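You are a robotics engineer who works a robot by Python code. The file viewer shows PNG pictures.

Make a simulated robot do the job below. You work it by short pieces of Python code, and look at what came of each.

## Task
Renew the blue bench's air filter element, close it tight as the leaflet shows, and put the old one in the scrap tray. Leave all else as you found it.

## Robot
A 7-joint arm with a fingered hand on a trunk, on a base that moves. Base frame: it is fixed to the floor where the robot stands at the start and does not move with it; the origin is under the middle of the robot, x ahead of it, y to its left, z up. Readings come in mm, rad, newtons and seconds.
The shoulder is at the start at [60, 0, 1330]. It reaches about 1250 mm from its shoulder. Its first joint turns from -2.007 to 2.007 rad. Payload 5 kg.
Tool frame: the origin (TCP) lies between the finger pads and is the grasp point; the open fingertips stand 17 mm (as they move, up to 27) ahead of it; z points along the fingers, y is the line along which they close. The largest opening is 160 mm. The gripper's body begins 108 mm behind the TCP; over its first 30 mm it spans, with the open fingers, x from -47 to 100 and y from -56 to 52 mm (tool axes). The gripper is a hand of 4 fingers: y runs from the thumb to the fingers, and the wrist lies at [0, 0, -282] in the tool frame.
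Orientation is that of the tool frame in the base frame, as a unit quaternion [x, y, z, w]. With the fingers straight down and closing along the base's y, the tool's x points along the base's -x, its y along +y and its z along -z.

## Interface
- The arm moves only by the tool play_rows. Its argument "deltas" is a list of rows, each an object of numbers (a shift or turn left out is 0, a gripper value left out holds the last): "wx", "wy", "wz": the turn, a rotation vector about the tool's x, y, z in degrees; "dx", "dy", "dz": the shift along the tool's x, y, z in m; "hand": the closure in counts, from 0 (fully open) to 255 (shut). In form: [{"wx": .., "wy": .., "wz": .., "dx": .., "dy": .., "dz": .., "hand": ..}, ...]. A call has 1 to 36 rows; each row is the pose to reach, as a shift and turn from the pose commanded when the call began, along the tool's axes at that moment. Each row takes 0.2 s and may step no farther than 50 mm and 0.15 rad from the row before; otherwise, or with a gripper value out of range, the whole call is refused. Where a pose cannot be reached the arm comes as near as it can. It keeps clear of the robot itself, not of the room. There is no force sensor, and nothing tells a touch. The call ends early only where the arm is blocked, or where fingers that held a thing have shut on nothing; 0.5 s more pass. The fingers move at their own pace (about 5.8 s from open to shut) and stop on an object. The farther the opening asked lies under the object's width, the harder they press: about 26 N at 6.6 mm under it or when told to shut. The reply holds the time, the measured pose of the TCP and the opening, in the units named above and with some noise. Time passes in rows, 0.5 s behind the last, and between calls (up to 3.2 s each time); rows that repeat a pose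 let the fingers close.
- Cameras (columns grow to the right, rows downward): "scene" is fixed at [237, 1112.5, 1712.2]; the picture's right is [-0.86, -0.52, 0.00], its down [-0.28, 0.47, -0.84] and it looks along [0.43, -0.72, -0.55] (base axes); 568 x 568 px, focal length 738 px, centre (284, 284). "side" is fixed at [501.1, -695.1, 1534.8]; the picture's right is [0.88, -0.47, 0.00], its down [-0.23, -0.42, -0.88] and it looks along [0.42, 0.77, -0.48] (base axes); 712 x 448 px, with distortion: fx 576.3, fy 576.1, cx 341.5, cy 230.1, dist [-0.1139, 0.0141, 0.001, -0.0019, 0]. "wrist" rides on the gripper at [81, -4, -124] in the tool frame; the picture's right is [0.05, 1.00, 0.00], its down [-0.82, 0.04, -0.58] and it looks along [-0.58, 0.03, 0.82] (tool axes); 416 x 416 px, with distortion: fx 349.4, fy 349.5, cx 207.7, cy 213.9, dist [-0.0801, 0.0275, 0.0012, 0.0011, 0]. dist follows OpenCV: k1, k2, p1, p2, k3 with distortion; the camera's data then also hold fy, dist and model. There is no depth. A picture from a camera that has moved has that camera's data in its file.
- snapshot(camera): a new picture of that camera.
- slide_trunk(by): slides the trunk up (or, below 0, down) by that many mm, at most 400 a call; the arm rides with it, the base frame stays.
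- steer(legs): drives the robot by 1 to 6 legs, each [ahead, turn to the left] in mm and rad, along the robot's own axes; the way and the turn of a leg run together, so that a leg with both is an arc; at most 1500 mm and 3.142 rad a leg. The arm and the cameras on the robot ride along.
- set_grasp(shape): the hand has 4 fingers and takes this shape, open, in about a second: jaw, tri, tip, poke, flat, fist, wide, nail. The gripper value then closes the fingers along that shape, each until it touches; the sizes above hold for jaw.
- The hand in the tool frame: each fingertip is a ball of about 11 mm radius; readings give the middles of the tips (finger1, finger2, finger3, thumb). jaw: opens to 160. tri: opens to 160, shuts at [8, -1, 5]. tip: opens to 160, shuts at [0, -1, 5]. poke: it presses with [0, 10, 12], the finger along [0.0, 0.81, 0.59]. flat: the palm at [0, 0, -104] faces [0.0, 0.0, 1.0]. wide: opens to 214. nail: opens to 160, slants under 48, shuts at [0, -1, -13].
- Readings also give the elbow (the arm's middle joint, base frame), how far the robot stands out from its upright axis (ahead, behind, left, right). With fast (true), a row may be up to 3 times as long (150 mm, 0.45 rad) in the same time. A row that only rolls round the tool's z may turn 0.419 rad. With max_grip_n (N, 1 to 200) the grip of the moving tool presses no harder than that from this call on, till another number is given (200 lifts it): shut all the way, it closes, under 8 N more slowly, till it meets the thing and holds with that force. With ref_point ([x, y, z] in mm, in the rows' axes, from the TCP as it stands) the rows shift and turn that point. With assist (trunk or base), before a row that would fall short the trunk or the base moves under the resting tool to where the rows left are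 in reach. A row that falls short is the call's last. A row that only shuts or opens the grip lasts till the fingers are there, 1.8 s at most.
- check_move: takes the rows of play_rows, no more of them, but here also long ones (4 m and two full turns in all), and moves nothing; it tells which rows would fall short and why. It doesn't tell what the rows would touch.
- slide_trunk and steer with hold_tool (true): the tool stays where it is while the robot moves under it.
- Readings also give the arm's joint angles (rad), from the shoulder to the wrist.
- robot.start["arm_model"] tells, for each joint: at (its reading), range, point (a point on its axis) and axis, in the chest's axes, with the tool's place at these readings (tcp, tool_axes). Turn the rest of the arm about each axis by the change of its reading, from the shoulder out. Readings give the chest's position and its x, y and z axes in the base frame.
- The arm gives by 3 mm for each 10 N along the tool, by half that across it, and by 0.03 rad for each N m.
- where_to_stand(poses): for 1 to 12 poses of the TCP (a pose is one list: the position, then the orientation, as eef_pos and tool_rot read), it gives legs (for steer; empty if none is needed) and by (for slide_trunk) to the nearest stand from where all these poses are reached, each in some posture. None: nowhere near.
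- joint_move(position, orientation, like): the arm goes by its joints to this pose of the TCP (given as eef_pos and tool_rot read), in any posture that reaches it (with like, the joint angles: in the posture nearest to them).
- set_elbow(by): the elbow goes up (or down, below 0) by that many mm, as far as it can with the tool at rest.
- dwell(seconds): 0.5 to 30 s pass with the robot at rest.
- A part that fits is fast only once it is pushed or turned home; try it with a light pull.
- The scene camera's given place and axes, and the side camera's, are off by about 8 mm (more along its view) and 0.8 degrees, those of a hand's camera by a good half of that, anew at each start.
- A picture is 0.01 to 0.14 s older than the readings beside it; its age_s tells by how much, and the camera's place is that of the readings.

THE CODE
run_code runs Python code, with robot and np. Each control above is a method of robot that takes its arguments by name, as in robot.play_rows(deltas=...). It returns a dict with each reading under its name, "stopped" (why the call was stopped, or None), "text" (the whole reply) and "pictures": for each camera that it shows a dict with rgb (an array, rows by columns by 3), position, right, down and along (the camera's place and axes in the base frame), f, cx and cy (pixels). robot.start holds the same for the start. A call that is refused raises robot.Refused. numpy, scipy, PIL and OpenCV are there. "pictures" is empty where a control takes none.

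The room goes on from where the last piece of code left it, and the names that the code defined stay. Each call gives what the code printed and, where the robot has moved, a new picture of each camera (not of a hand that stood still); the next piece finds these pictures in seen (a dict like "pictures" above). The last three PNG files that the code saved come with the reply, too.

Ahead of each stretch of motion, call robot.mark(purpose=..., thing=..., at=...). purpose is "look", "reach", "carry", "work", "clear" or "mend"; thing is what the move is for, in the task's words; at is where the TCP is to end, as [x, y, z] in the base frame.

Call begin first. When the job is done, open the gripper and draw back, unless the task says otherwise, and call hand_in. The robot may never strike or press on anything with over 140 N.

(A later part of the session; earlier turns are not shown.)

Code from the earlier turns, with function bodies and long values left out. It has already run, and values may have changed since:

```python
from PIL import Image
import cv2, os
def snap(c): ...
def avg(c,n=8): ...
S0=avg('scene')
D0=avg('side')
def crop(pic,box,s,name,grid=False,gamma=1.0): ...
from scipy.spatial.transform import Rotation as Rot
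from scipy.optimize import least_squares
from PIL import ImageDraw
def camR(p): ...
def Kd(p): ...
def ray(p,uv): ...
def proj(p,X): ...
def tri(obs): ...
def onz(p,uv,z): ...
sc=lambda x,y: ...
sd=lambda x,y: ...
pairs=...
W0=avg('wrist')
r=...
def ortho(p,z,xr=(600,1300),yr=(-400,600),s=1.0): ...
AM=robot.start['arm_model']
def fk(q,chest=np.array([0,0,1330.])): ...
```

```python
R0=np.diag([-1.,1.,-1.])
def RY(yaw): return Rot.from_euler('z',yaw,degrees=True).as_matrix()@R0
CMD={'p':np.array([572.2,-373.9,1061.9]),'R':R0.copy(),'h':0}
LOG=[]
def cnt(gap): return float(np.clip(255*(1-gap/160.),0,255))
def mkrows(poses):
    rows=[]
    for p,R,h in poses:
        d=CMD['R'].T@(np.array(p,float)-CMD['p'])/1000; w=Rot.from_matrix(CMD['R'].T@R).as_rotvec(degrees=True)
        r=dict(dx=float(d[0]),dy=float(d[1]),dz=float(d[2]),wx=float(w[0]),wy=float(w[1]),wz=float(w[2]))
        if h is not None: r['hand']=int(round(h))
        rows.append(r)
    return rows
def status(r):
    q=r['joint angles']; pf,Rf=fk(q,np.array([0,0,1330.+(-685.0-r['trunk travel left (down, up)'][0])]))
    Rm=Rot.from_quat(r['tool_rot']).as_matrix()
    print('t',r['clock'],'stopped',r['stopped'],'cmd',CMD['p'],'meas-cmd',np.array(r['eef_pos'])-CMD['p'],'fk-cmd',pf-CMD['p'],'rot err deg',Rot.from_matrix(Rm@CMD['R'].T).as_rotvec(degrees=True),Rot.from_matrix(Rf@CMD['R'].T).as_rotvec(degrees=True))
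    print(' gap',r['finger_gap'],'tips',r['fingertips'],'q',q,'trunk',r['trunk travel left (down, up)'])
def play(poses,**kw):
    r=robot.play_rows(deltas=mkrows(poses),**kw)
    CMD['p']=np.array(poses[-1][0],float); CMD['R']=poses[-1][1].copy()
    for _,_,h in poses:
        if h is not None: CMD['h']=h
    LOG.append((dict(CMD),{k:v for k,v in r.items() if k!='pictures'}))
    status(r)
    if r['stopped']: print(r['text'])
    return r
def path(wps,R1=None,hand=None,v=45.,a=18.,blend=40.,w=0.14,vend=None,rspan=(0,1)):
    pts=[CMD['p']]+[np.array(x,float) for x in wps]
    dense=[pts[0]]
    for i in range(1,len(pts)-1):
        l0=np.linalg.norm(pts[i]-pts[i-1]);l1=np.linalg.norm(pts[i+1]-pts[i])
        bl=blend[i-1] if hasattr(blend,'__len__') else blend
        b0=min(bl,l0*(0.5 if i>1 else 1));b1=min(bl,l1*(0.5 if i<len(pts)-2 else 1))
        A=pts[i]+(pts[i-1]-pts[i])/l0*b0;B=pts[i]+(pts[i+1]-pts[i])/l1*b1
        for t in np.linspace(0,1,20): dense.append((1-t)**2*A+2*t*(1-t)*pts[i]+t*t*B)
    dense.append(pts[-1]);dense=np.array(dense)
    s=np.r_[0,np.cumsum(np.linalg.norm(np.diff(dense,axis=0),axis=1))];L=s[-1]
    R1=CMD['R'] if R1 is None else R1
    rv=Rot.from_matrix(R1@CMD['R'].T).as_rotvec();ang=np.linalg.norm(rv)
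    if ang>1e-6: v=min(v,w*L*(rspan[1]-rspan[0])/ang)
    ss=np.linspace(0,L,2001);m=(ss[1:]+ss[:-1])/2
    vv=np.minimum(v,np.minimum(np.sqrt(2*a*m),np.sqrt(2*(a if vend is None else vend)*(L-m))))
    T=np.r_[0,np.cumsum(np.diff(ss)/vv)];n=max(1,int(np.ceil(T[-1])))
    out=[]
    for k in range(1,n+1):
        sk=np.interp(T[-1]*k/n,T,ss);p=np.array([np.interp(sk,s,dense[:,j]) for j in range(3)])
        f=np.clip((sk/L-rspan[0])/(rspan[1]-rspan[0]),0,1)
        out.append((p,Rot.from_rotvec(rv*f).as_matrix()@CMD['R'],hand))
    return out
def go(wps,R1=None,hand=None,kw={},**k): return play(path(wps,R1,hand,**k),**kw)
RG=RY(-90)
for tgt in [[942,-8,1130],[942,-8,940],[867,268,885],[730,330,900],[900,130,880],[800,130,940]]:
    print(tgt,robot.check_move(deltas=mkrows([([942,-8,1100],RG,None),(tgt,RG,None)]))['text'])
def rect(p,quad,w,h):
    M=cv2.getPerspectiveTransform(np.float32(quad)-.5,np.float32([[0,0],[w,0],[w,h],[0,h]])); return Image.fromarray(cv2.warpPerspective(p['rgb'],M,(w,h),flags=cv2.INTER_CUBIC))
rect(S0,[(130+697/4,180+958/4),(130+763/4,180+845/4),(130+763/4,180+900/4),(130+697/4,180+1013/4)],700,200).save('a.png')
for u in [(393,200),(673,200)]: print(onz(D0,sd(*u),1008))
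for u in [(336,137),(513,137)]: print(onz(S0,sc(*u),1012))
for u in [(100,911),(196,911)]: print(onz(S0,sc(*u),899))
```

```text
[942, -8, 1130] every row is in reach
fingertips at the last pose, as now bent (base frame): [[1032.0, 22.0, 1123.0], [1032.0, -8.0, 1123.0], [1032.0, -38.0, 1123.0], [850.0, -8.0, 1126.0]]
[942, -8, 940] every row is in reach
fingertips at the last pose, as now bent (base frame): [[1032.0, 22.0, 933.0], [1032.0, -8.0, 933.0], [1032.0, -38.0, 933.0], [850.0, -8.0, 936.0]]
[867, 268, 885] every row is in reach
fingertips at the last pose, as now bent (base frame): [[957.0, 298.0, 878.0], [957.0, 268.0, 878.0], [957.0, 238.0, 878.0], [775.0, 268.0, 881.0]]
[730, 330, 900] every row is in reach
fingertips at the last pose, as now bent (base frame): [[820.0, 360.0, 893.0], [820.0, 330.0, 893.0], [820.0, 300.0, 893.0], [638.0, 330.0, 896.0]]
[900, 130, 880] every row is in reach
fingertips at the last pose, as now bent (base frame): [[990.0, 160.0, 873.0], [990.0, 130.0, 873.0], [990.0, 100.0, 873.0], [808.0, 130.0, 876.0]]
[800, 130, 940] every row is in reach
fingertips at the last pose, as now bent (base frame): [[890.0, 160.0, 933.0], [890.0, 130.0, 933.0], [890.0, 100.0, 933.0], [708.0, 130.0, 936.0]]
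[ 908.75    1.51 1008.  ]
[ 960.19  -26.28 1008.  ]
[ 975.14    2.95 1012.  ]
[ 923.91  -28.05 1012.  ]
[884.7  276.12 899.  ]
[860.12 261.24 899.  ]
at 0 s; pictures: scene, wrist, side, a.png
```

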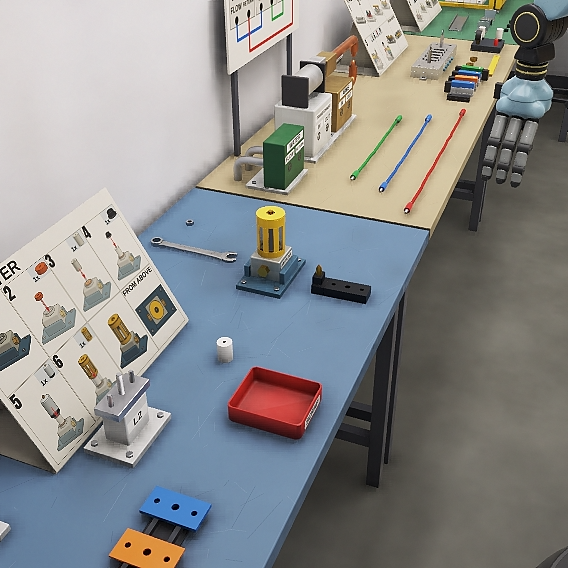

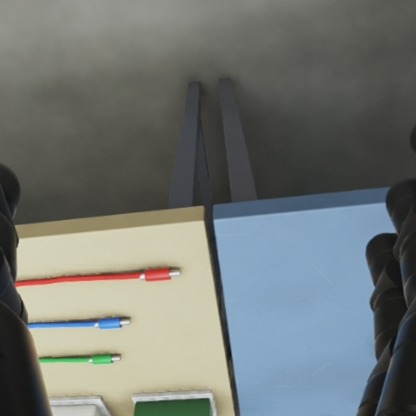

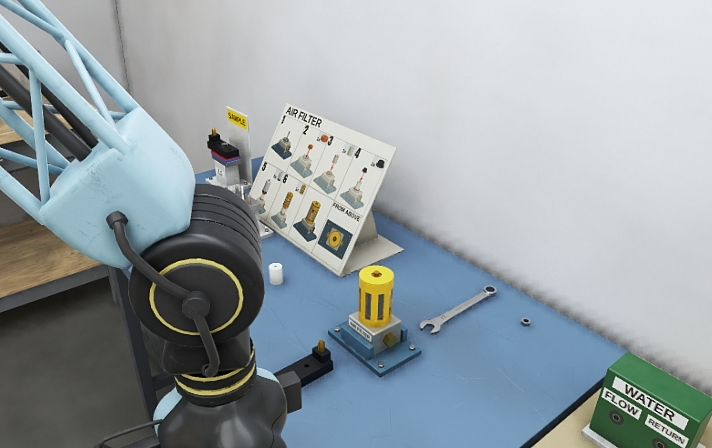

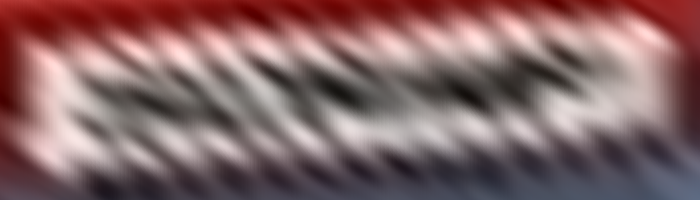

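```python
robot.mark(purpose='reach',thing='yellow guard of the air filter',at=[942,-8,1000])
r=go([[815,-55,1085]],RY(-12),hand=cnt(95))
V={}
def views(name,r,n=4):
    V[name]={'cmd':dict(CMD),'r':{k:v for k,v in r.items() if k!='pictures'},**{c:avg(c,n) for c in ['wrist','scene','side']}}
    return V[name]
V['0']={'cmd':{'p':np.array([572.2,-373.9,1061.9]),'R':R0.copy()},'r':{k:v for k,v in robot.start.items() if k!='pictures'},'wrist':W0,'scene':S0,'side':D0}
v=views('1',r)
crop(v['wrist'],(0,0,416,416),3,'a.png',gamma=0.8)
print(r['text'])
```

```text
t 2.8 stopped None cmd [ 815.  -55. 1085.] meas-cmd [ 0.9 -1.8 -0.4] fk-cmd [ 0.48 -1.9  -0.16] rot err deg [-0.09  0.24  0.07] [-0.05  0.29  0.19]
 gap 93.4 tips [[29.2, 56.9, 6.1], [-0.6, 57.1, 5.8], [-29.5, 57.8, 6.5], [-0.4, -60.6, 3.5]] q [0.262, 0.824, 0.286, 1.506, -0.279, 0.857, -1.243] trunk [-685.0, 305.0]
clock: 2.8
eef_pos: [815.9, -56.8, 1084.6]
tool_rot: [0.104, 0.995, -0.001, -0.002]
finger_gap: 93.4
shape: jaw
fingertips: [[29.2, 56.9, 6.1], [-0.6, 57.1, 5.8], [-29.5, 57.8, 6.5], [-0.4, -60.6, 3.5]]
joint angles: [0.262, 0.824, 0.286, 1.506, -0.279, 0.857, -1.243]
elbow: [445.6, -88.6, 1641.6]
joints allow a turn about the tool's z of: [5.061, -2.269]
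trunk travel left (down, up): [-685.0, 305.0]
robot x, y, heading: [1.3, 1.2, 0.002]
stands out: [876.0, 310.0, 350.0, 350.0]
chest position: [-1.1, 0.2, 1329.0]
chest axes: [[1.0, -0.0001, -0.0001], [0.0001, 1.0, 0.0], [0.0001, 0.0, 1.0]]
at 3 s; pictures: scene, wrist, side, a.png
```

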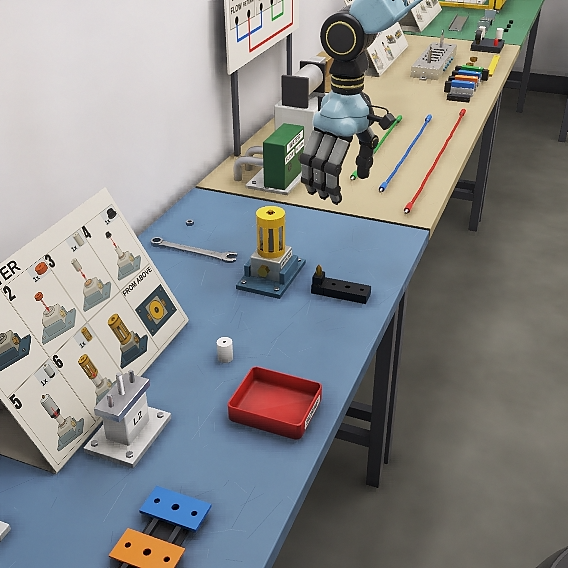

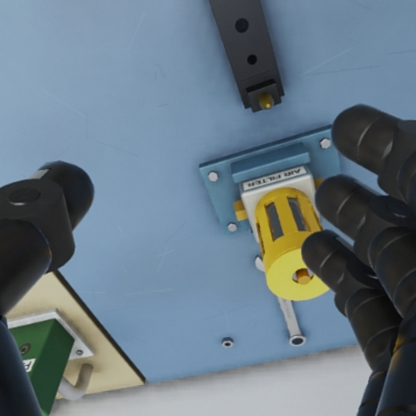

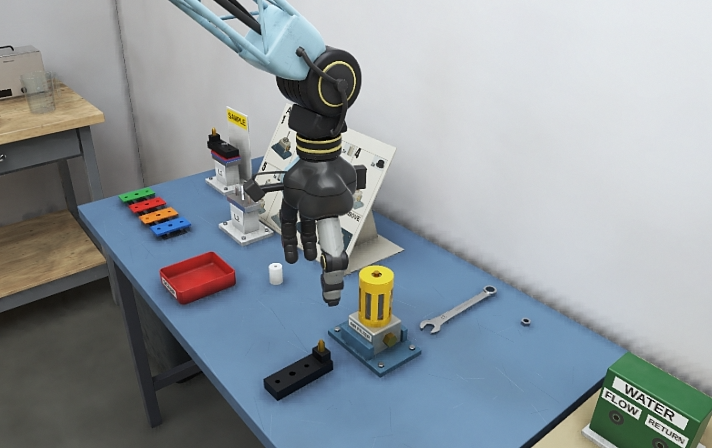

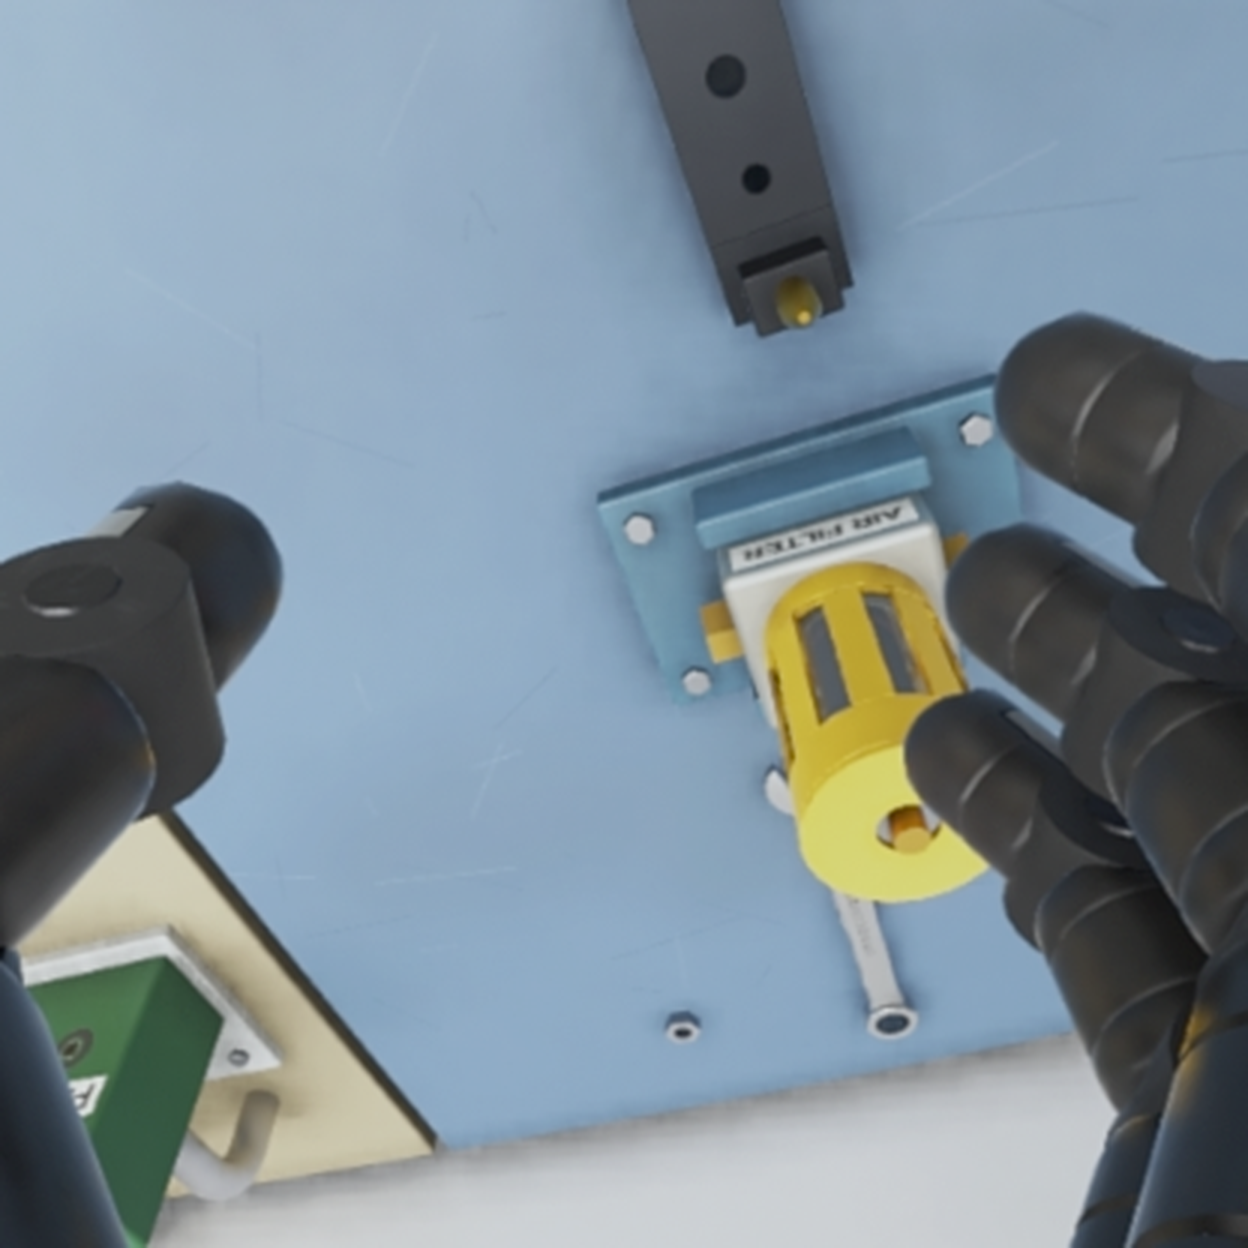

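```python
v=V['1']
print(tri([(v['wrist'],(909/3,838/3)),(D0,sd(534,176)),(S0,sc(424,126))]))
print(tri([(v['wrist'],(639/3,530/3)),(D0,sd(568,915)),(S0,sc(595,415))]))
crop(v['side'],(140,235,340,410),6,'a.png')
crop(v['side'],(400,260,712,448),4,'b.png')
crop(v['scene'],(140,130,380,320),5,'c.png')
```

```text
(array([ 941.84,   -4.65, 1015.67]), [array([-4.1, -1. ]), array([ 1.4, -4.2]), array([1.2, 2.7])])
(array([915.02, -72.04, 876.26]), [array([-4.5, -2.3]), array([ 1.6, -4.3]), array([0.2, 2.2])])
at 3 s; pictures: a.png, b.png, c.png
```

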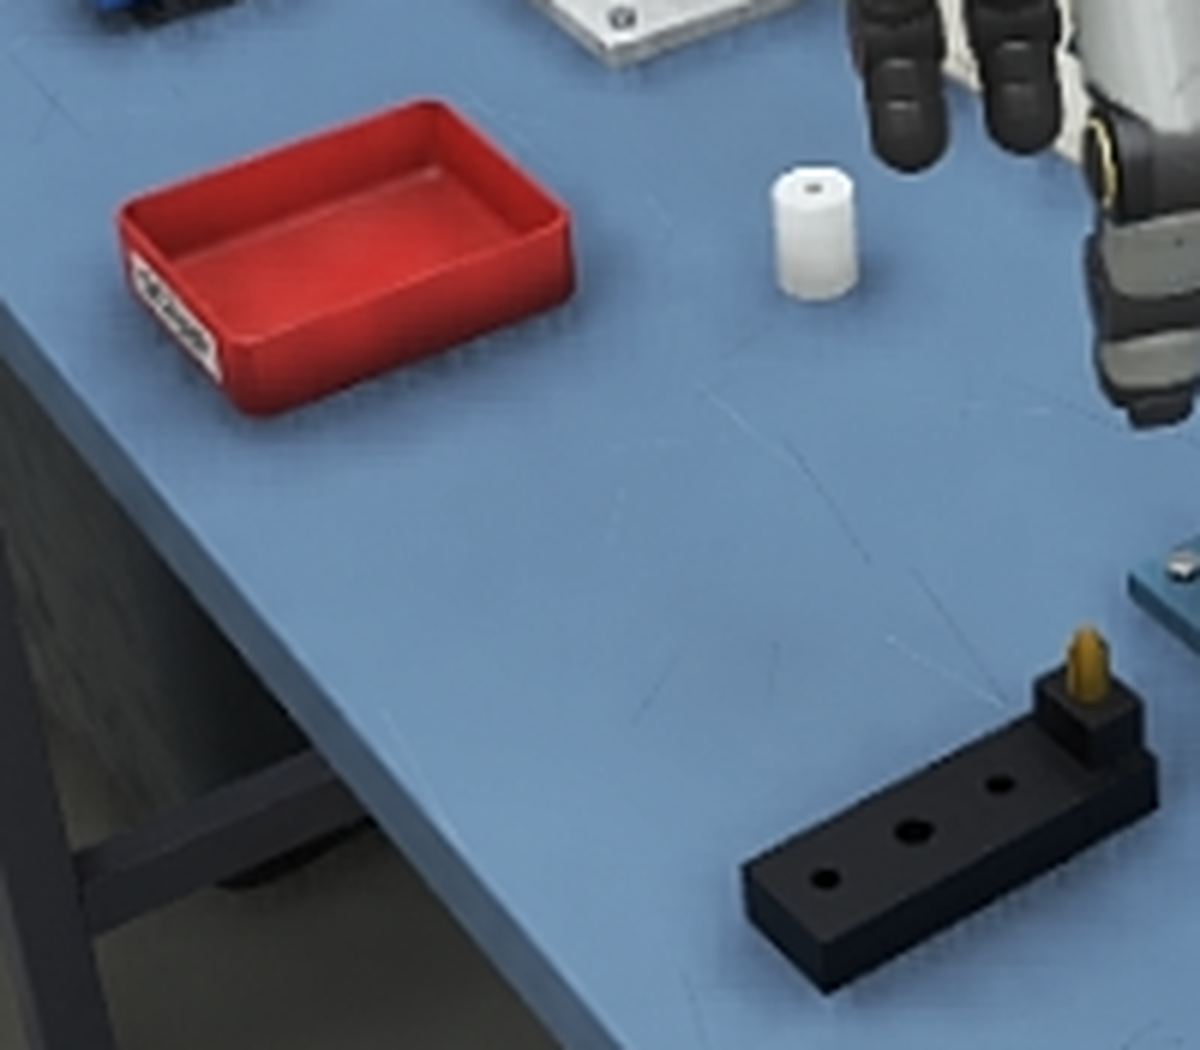

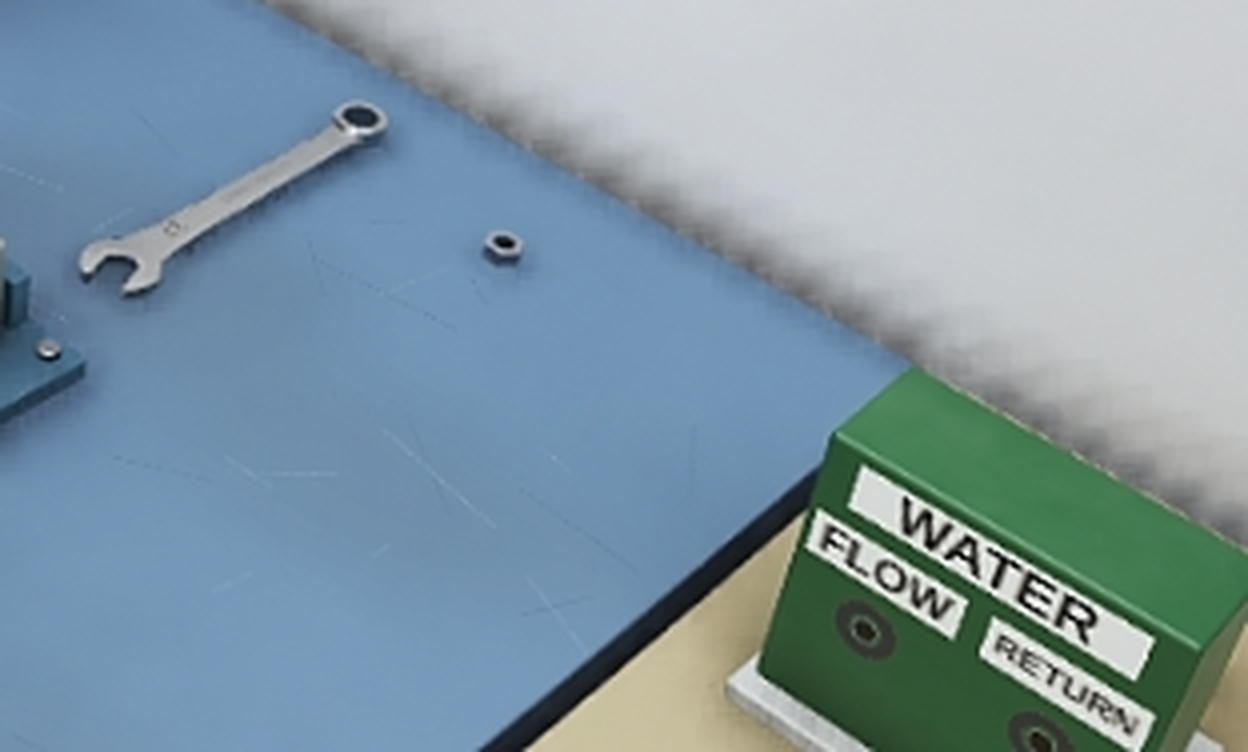

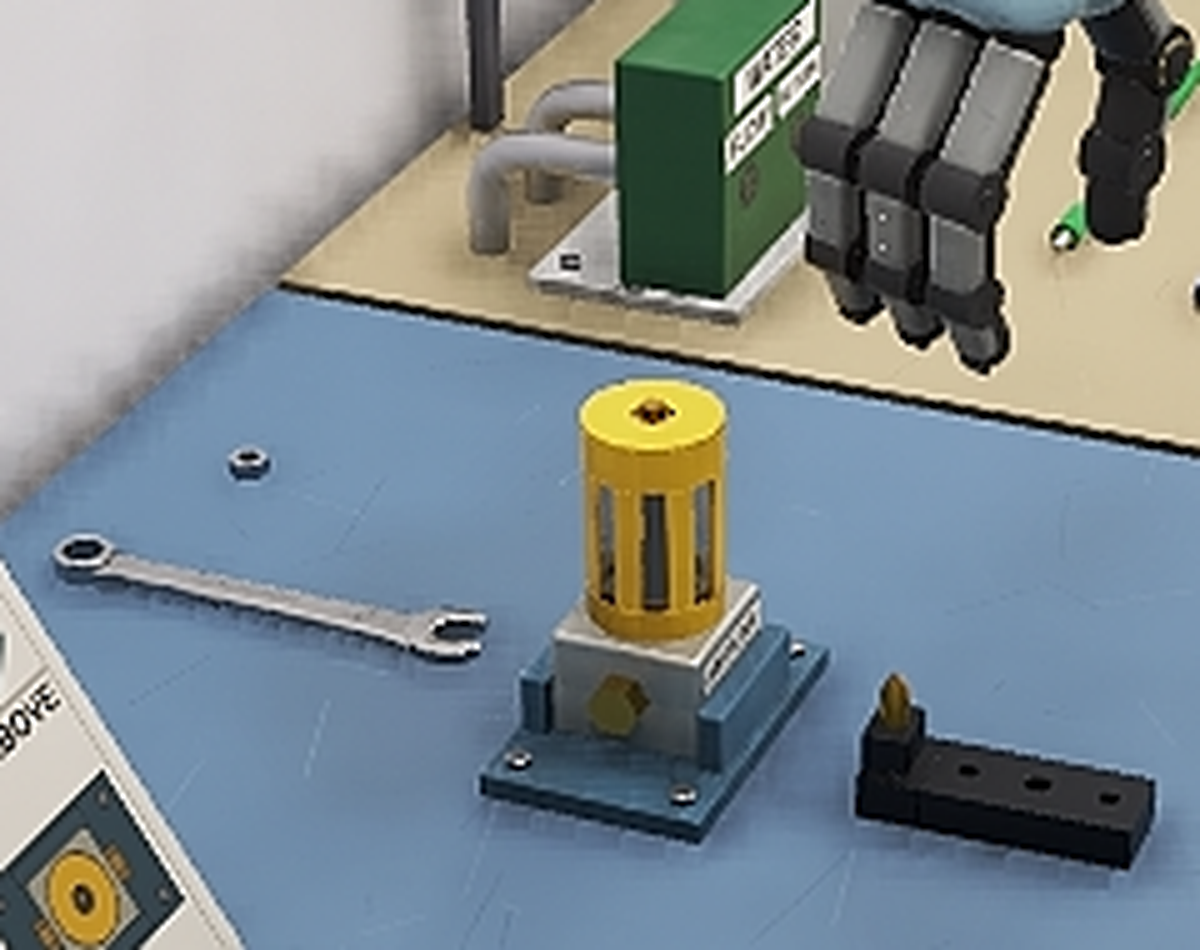

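```python
r=go([[942,-2,1060]],RG,hand=cnt(90))
v=views('2',r)
crop(v['wrist'],(0,0,416,416),3,'a.png',gamma=0.8)
crop(v['side'],(290,190,450,390),6,'b.png',gamma=0.7)
crop(v['scene'],(190,110,380,310),6,'c.png',gamma=0.7)
```

```text
t 5.7 stopped None cmd [ 942.   -2. 1060.] meas-cmd [ 0.2  0.1 -0.6] fk-cmd [-0.17  0.78  0.33] rot err deg [-0.08  0.08 -0.  ] [ 0.09  0.   -0.12]
 gap 89.1 tips [[29.8, 56.5, 6.2], [-0.2, 55.9, 6.6], [-30.0, 56.1, 6.1], [-0.1, -57.5, 4.2]] q [-0.01, 1.073, -0.026, 1.011, 0.028, 1.058, -0.014] trunk [-685.0, 305.0]
at 6 s; pictures: scene, wrist, side, a.png, b.png, c.png
```

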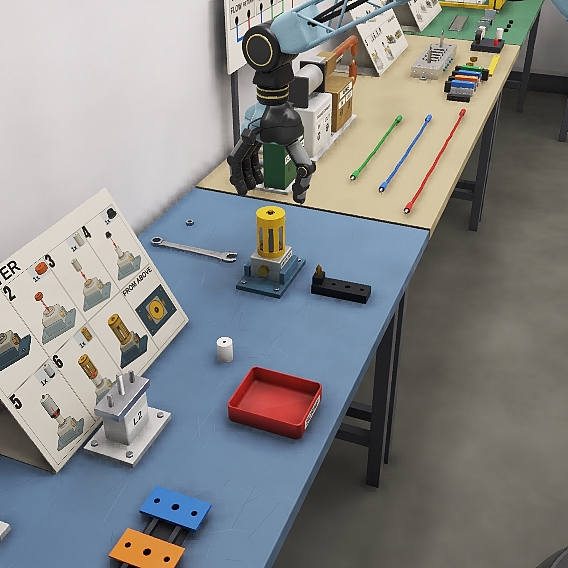

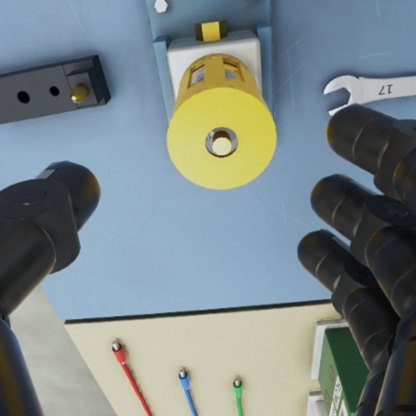

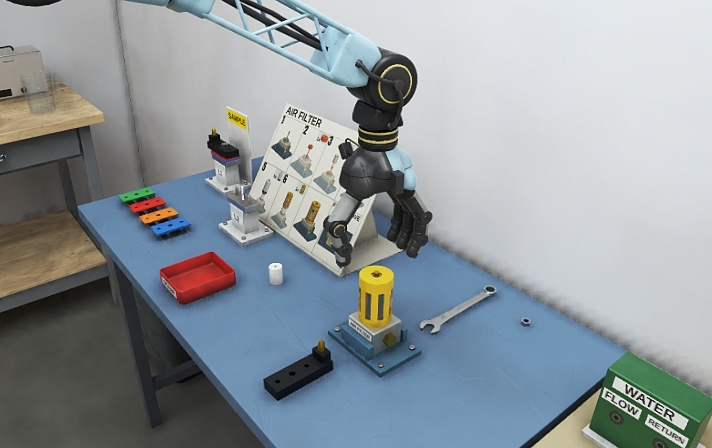

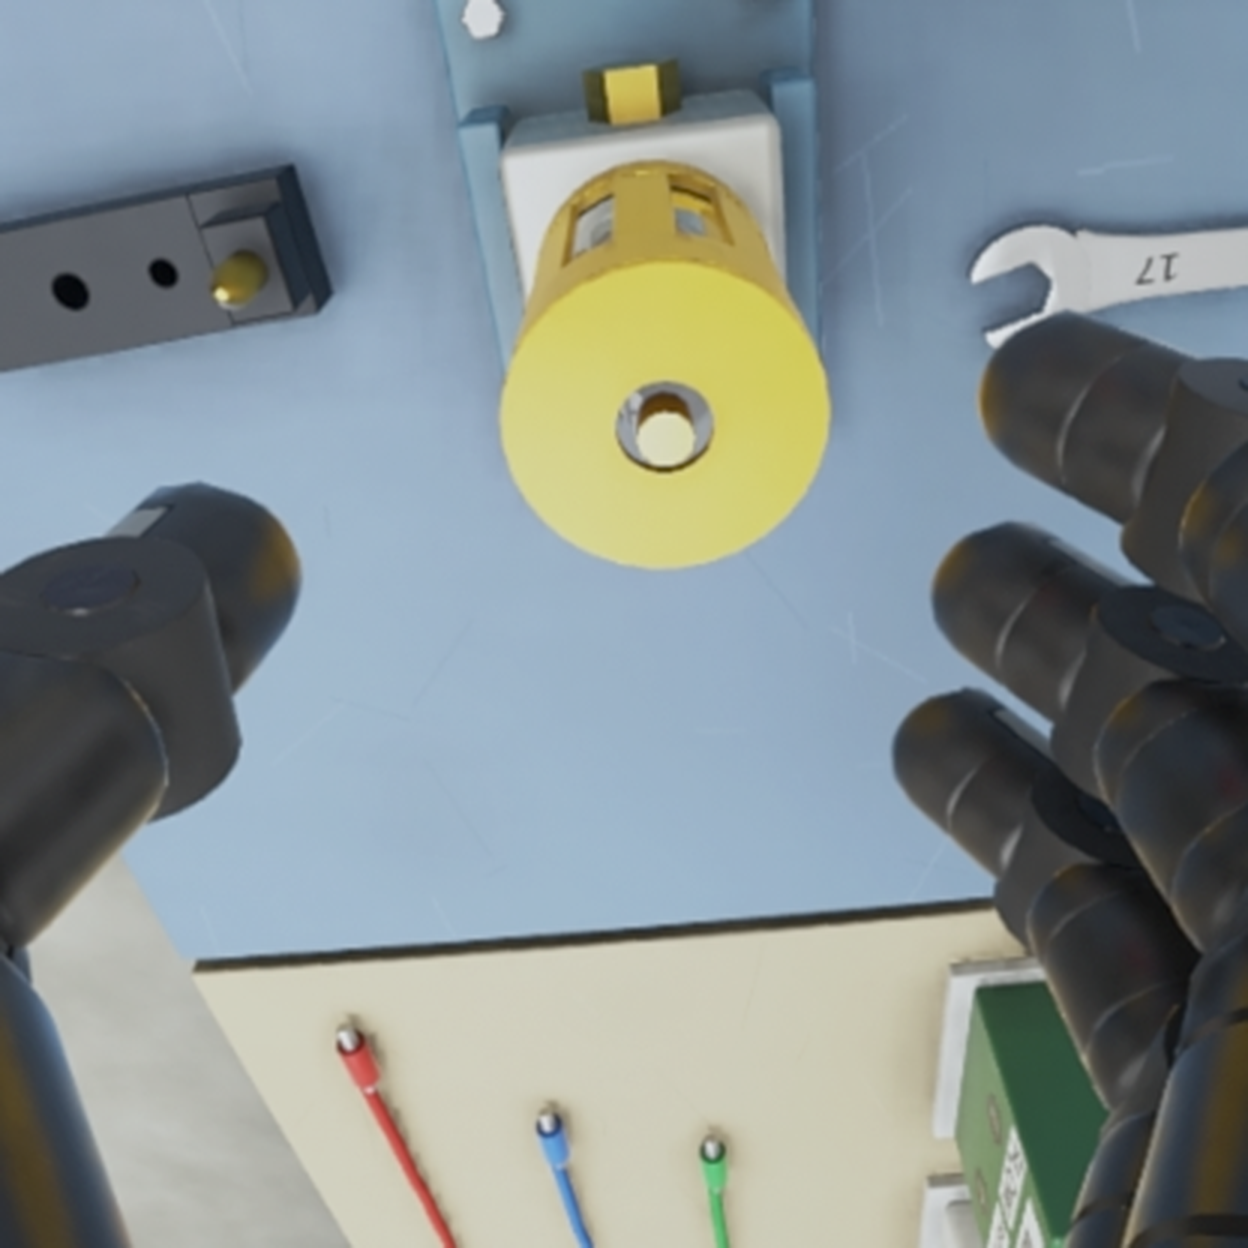

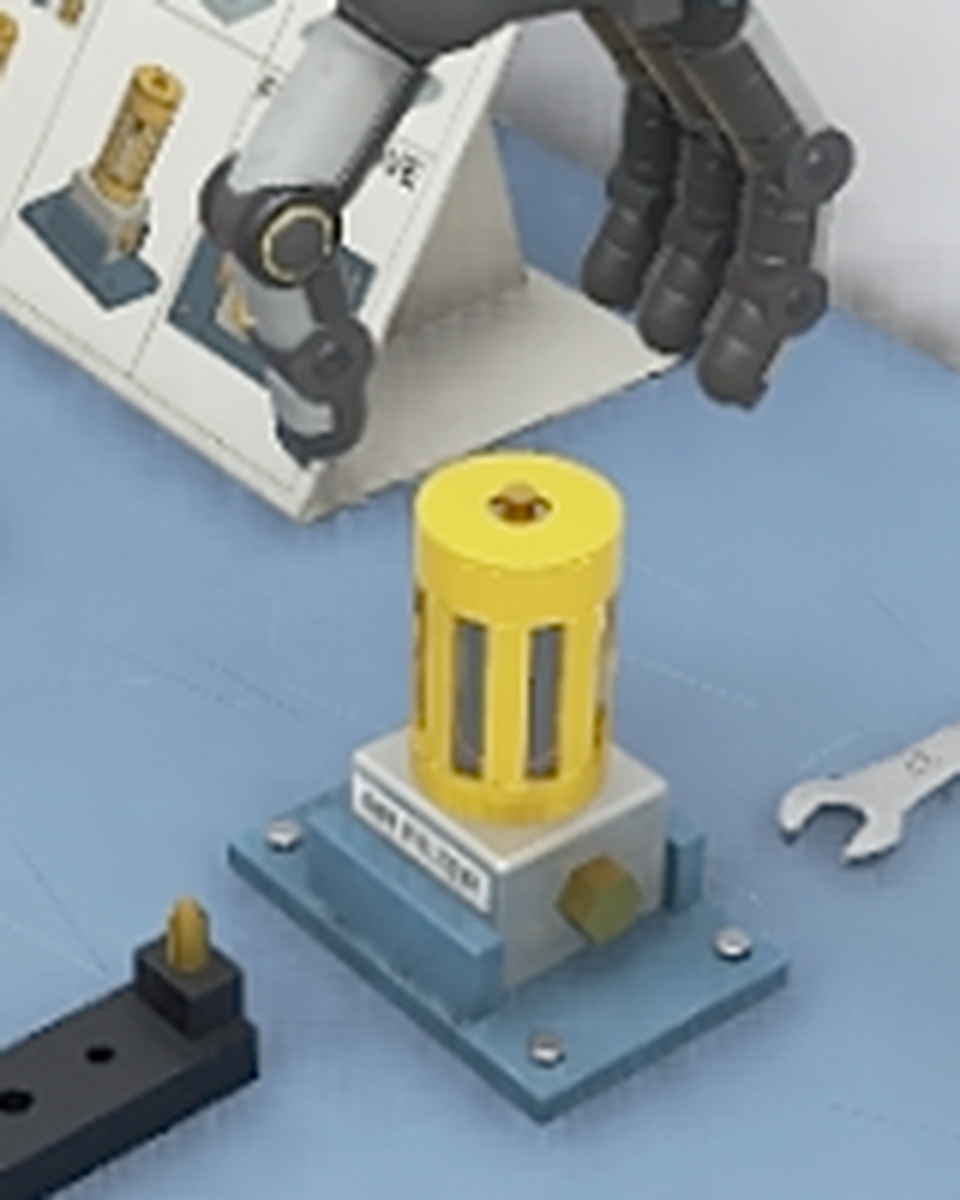

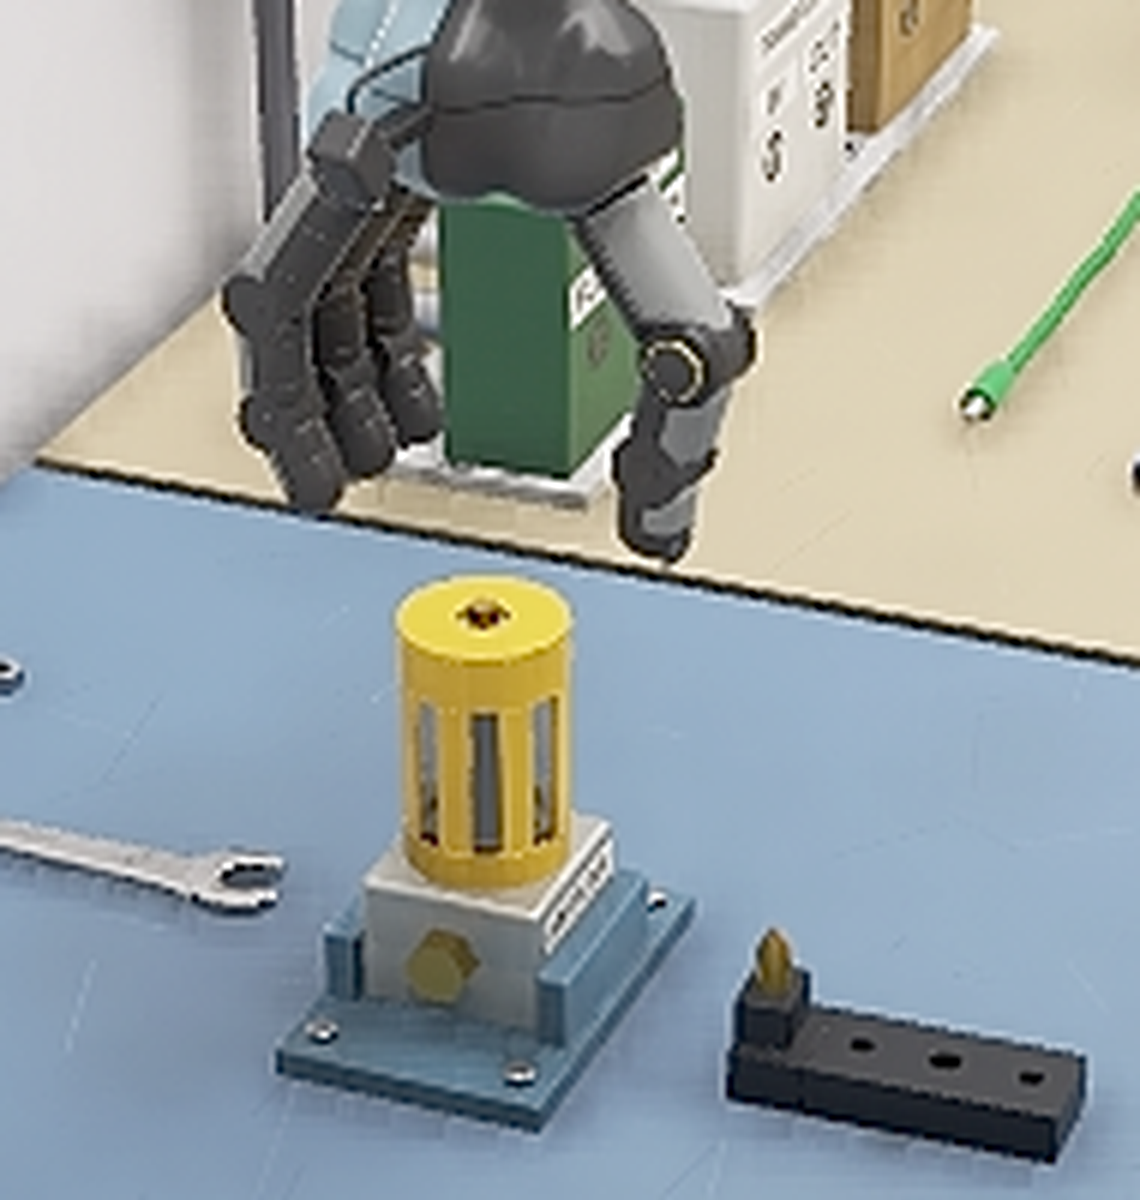

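```python
def toolpose_meas(r): return np.array(r['eef_pos']), Rot.from_quat(r['tool_rot']).as_matrix()
ms=[]
for k in V:
    p,R=toolpose_meas(V[k]['r']); w=V[k]['wrist']; ms.append((R.T@(w['position']-p), camR(w)@R)); print(ms[-1][0])
MT0=np.mean([m[0] for m in ms],0); MR0=Rot.from_matrix(np.array([m[1] for m in ms])).mean().as_matrix()
def toolprior(v,free=True):
    r=v['r'];p,R=toolpose_meas(r); pf,Rf=fk(r['joint angles'],np.array([0,0,1330.+(-685.0-r['trunk travel left (down, up)'][0])]))
    w=v['wrist'];Rw=Rot.from_matrix(camR(w).T@MR0).as_matrix();pw=w['position']-Rw@MT0
    return np.mean([p,pf,pw],0),Rot.from_matrix(np.array([R,Rf,Rw])).mean().as_matrix(),(p,pf,pw),(R,Rf,Rw)
for k in V:
    t=toolprior(V[k]); print(k,[x-V[k]['cmd']['p'] for x in t[2]],[Rot.from_matrix(x@V[k]['cmd']['R'].T).as_rotvec(degrees=True) for x in t[3]])
w3=lambda x,y:(x/3,y/3); w25=lambda x,y:(x/2.5,y/2.5)
OBS={
'drain':{'1':w3(909,838),'2':w3(665,438),'side':sd(534,176),'scene':sc(424,126)},
'sFL':{'1':w3(976,430),'2':w3(482,18),'side':sd(217,629),'scene':sc(459,590)},
'sFR':{'1':w3(639,530),'side':sd(568,914),'scene':sc(595,415)},
'sBR':{'1':w3(696,682),'side':sd(817,775)},
'pin':{'1':w3(804,318),'2':w3(221,294),'side':(140+1087/6,235+629/6),'scene':sc(714,450)},
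'h1':{'1':w3(756,178),'2':w3(163,273),'side':(140+1000/6,235+784/6),'scene':sc(802,565)},
'h2':{'1':w3(725,76),'2':w3(70,291),'side':(140+914/6,235+831/6),'scene':sc(885,580)},
'h3':{'side':(140+825/6,235+879/6),'scene':sc(971,597)},
'nut':{'1':w3(683,1031),'side':(400+504/4,260+242/4),'scene':(140+249/5,130+458/5)},
'ring':{'1':w3(892,1022),'side':(400+360/4,260+116/4),'scene':(140+85/5,130+550/5)},
'red':{'0':w25(450,682),'2':w3(347,1030),'scene':(330+381/5,1058/5)},
'blue':{'0':w25(325,802),'2':w3(548,1113),'scene':(330+256/5,951/5)},
'green':{'0':w25(301,894),'2':w3(712,1139),'scene':(330+112/5,891/5)},
'corner':{'0':w25(535,548),'2':w3(197,960),'scene':(330+497/5,1152/5)},
'wplate':{'0':w25(527,980),'1':w3(170,930),'2':w3(951,966),'scene':(140+738/5,130+314/5),'side':(400+725/4,260+685/4)},
'plateFR':{'1':w3(599,502),'side':sd(564,990),'scene':sc(636,416)},
'plateFL':{'scene':sc(481,627),'side':sd(146,645)},
'elem':{'scene':sc(148,911),'side':(140+814/6,235+188/6)},
'leafTR':dict(zip(['scene','side'],pairs['leafTR'])),
'leafBR':dict(zip(['scene','side'],pairs['leafBR'])),
}
def adj(p,d):
    q=dict(p);R=camR(p)@Rot.from_rotvec(d[3:]).as_matrix().T;q['position']=p['position']+d[:3];q['right'],q['down'],q['along']=R;return q
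def wcam(p,R,m,base=None):
    q=dict(W0 if base is None else base);Rc=MR0@Rot.from_rotvec(m[3:]).as_matrix().T@R.T
    q['position']=p+R@(MT0+m[:3]);q['right'],q['down'],q['along']=Rc;return q
CAL={}
TIPOBS=[]
def bundle(verbose=True):
    names=list(OBS);vs=sorted({c for n in names for c in OBS[n]}-{'scene','side'})
    pri={k:toolprior(V[k])[:2] for k in vs}
    def cams(x):
        C={'scene':adj(S0,x[:6]),'side':adj(D0,x[6:12])};T={}
        for i,k in enumerate(vs):
            d=x[18+6*i:24+6*i];T[k]=(pri[k][0]+d[:3],Rot.from_rotvec(d[3:]).as_matrix()@pri[k][1]);C[k]=wcam(*T[k],x[12:18],V[k]['wrist'])
        return C,T
    n0=18+6*len(vs);C,_=cams(np.zeros(n0))
    X0=np.array([tri([(C[c],uv) for c,uv in OBS[n].items()])[0] for n in names])
    sig=np.r_[[8]*3,[.012]*3,[8]*3,[.012]*3,[3]*3,[.007]*3,([.35]*3+[.0012]*3)*len(vs)]
    idx={c:[i for i,n in enumerate(names) if c in OBS[n]] for c in C}; uvs={c:np.array([OBS[names[i]][c] for i in idx[c]]) for c in C}
    def res(x):
        C,T=cams(x);X=x[n0:].reshape(-1,3);out=[x[:n0]/sig]
        for c in C: out.append(((proj(C[c],X[idx[c]])-uvs[c])/0.4).ravel())
        wc=wcam(np.zeros(3),np.eye(3),x[12:18])
        for P_,uv,s in TIPOBS: out.append((proj(wc,P_)[0]-uv)/s)
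        return np.concatenate(out)
    s=least_squares(res,np.r_[np.zeros(n0),X0.ravel()],x_scale=np.r_[sig,np.ones(X0.size)],loss='soft_l1',f_scale=2)
    x=s.x;C,T=cams(x);X=x[n0:].reshape(-1,3);sd_=np.sqrt(np.diag(np.linalg.inv(s.jac.T@s.jac)))
    CAL.update(x=x,C=C,T=T,X=dict(zip(names,X)),m=x[12:18])
    for i,n in enumerate(['scene','side','mount']): print(n,x[6*i:6*i+3],np.degrees(x[6*i+3:6*i+6]),'+-',sd_[6*i:6*i+3],np.degrees(sd_[6*i+3:6*i+6]))
    if verbose:
        for i,n in enumerate(names): print(n,X[i],'+-',sd_[n0+3*i:n0+3*i+3],{c:tuple(np.round(proj(C[c],X[i])[0]-uv,1).tolist()) for c,uv in OBS[n].items()})
        for k in vs: print(k,T[k][0]-V[k]['cmd']['p'],Rot.from_matrix(T[k][1]@V[k]['cmd']['R'].T).as_rotvec(degrees=True))
bundle()
def cam(name,c):
    v=V[name]
    if c=='wrist':
        if name in CAL['C']: return CAL['C'][name]
        return wcam(*toolprior(v)[:2],CAL['m'],v['wrist'])
    q=dict(CAL['C'][c]);q['rgb']=v[c]['rgb'];return q
def circ(c,r,n=72,R=np.eye(3)):
    t=np.linspace(0,2*np.pi,n);return np.array(c,float)+r*np.stack([np.cos(t),np.sin(t),0*t],1)@R.T
def sph(p,c,r):
    d=c-p['position'];d/=np.linalg.norm(d);a=np.cross(d,[0.1,0.2,1]);a/=np.linalg.norm(a);return circ(c,r,40,np.array([a,np.cross(d,a),d]).T)
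def over(p,box,s,curves,name,gamma=0.8,col='red'):
    im=crop(p,box,s,None,gamma=gamma);d=ImageDraw.Draw(im)
    for cu in curves:
        for u in (proj(p,cu)-box[:2])*s: d.ellipse([u[0]-1,u[1]-1,u[0]+1,u[1]+1],fill=col)
    if name: im.save(name)
    return im
p,R=CAL['T']['2'];tips=np.array([[30,55.8,6],[0,55.8,6],[-30,55.8,6],[0,-57.8,4]])@R.T+p
for c,box,s,n in [('wrist',(0,0,416,416),3,'a.png'),('side',(290,190,450,390),6,'b.png'),('scene',(190,110,380,310),6,'c.png')]:
    q=cam('2',c);over(q,box,s,[sph(q,t,11) for t in tips],n)
```

```text
[  82.79   -4.47 -123.6 ]
[  81.43   -5.56 -124.78]
[  81.02   -3.08 -124.21]
0 [array([ 0.7, -0.4, -0.2]), array([ 0.23,  0.54, -0.09]), array([-0.21, -0.46, -0.71])] [array([ 0.  ,  0.  , -0.11]), array([-0.01, -0.03,  0.09]), array([-0.  , -0.06, -0.09])]
1 [array([ 0.9, -1.8, -0.4]), array([ 0.48, -1.9 , -0.16]), array([ 1.06, -2.72,  0.21])] [array([-0.09,  0.24,  0.07]), array([-0.05,  0.29,  0.19]), array([-0.02,  0.21,  0.17])]
2 [array([ 0.2,  0.1, -0.6]), array([-0.17,  0.78,  0.33]), array([ 1.13, -0.47, -0.7 ])] [array([-0.08,  0.08, -0.  ]), array([ 0.09,  0.  , -0.12]), array([-0.  ,  0.16, -0.13])]
scene [-2.07 -3.96  7.95] [ 1.   -0.16  0.14] +- [4.58 5.07 5.1 ] [0.15 0.16 0.16]
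side [-2.66  0.99  8.1 ] [ 0.06  0.11 -0.89] +- [3.55 3.88 4.36] [0.21 0.2  0.21]
mount [-5.42  2.6   2.15] [-0.23  0.46  1.04] +- [1.04 0.86 3.01] [0.11 0.16 0.15]
drain [ 951.6    -1.38 1008.76] +- [0.63 0.68 3.23] {'1': (0.0, -0.1), '2': (0.1, -0.0), 'side': (-0.2, 0.3), 'scene': (-0.1, -0.6)}
sFL [905.35  55.31 866.52] +- [0.78 0.92 3.55] {'1': (-0.1, 0.2), '2': (-0.1, -0.0), 'side': (0.1, -0.0), 'scene': (-0.1, 0.2)}
sFR [924.28 -67.5  866.  ] +- [0.81 0.68 3.6 ] {'1': (-0.0, -0.3), 'side': (0.1, 0.0), 'scene': (-0.4, -0.4)}
sBR [997.65 -56.08 865.84] +- [1.11 0.79 3.75] {'1': (-0.0, -0.0), 'side': (0.0, -0.0)}
pin [840.42  -6.64 910.99] +- [0.73 0.72 3.38] {'1': (0.1, -0.3), '2': (0.3, 0.1), 'side': (-0.1, -0.3), 'scene': (0.2, -0.2)}
h1 [808.71 -12.57 870.67] +- [0.81 0.76 3.46] {'1': (0.0, 0.1), '2': (-0.0, 0.0), 'side': (0.0, 0.0), 'scene': (0.1, 0.0)}
h2 [779.12 -18.27 870.76] +- [0.87 0.78 3.45] {'1': (0.2, 0.1), '2': (-0.0, 0.2), 'side': (-0.0, -0.0), 'scene': (0.4, 0.3)}
h3 [749.81 -23.84 870.92] +- [1.07 1.15 3.46] {'side': (0.1, -0.1), 'scene': (0.2, 0.1)}
nut [1243.27  -94.89  855.99] +- [1.74 1.22 4.03] {'1': (0.1, 0.0), 'side': (0.1, 0.1), 'scene': (0.1, -0.1)}
ring [1250.3    18.92  860.48] +- [1.82 1.31 3.99] {'1': (-0.0, 0.0), 'side': (-0.0, -0.0), 'scene': (0.0, 0.1)}
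red [ 814.95 -398.43  857.93] +- [0.94 0.81 3.58] {'0': (0.1, -0.3), '2': (0.1, 0.1), 'scene': (-0.0, -0.3)}
blue [ 917.25 -473.44  856.52] +- [1.11 1.05 3.73] {'0': (-0.1, 0.1), '2': (-0.2, -0.2), 'scene': (-0.2, -0.0)}
green [1011.84 -498.33  856.88] +- [1.21 1.27 3.83] {'0': (-0.0, 0.1), '2': (0.0, -0.0), 'scene': (0.1, 0.1)}
corner [ 738.65 -358.85  845.83] +- [1.08 0.93 3.58] {'0': (-0.7, 0.5), '2': (-1.5, -0.8), 'scene': (-0.5, 0.1)}
wplate [1118.67 -344.83  853.69] +- [1.12 1.28 3.89] {'0': (1.0, -0.6), '1': (-0.0, 0.1), '2': (0.3, 0.5), 'scene': (0.4, 0.2), 'side': (0.2, 0.1)}
plateFR [914.1  -80.92 859.75] +- [0.79 0.68 3.61] {'1': (-0.2, 0.2), 'side': (-0.4, -0.1), 'scene': (-0.1, 0.3)}
plateFL [891.02  63.77 861.6 ] +- [1.05 1.19 3.56] {'scene': (0.1, 0.1), 'side': (0.1, -0.1)}
elem [877.89 276.43 890.28] +- [1.49 1.76 3.6 ] {'scene': (-0.1, -0.1), 'side': (-0.1, 0.1)}
leafTR [1151.69  243.82 1117.33] +- [1.78 1.84 3.47] {'scene': (-0.0, -0.0), 'side': (-0.0, 0.1)}
leafBR [1004.08  220.29  856.23] +- [1.47 1.62 3.74] {'scene': (0.0, 0.0), 'side': (0.0, -0.1)}
0 [ 0.31 -0.18 -0.38] [-0.02  0.01  0.02]
1 [ 0.76 -2.01 -0.15] [-0.05  0.24  0.15]
2 [ 0.37  0.08 -0.27] [-0.01  0.06 -0.18]
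at 6 s; pictures: a.png, b.png, c.png
```

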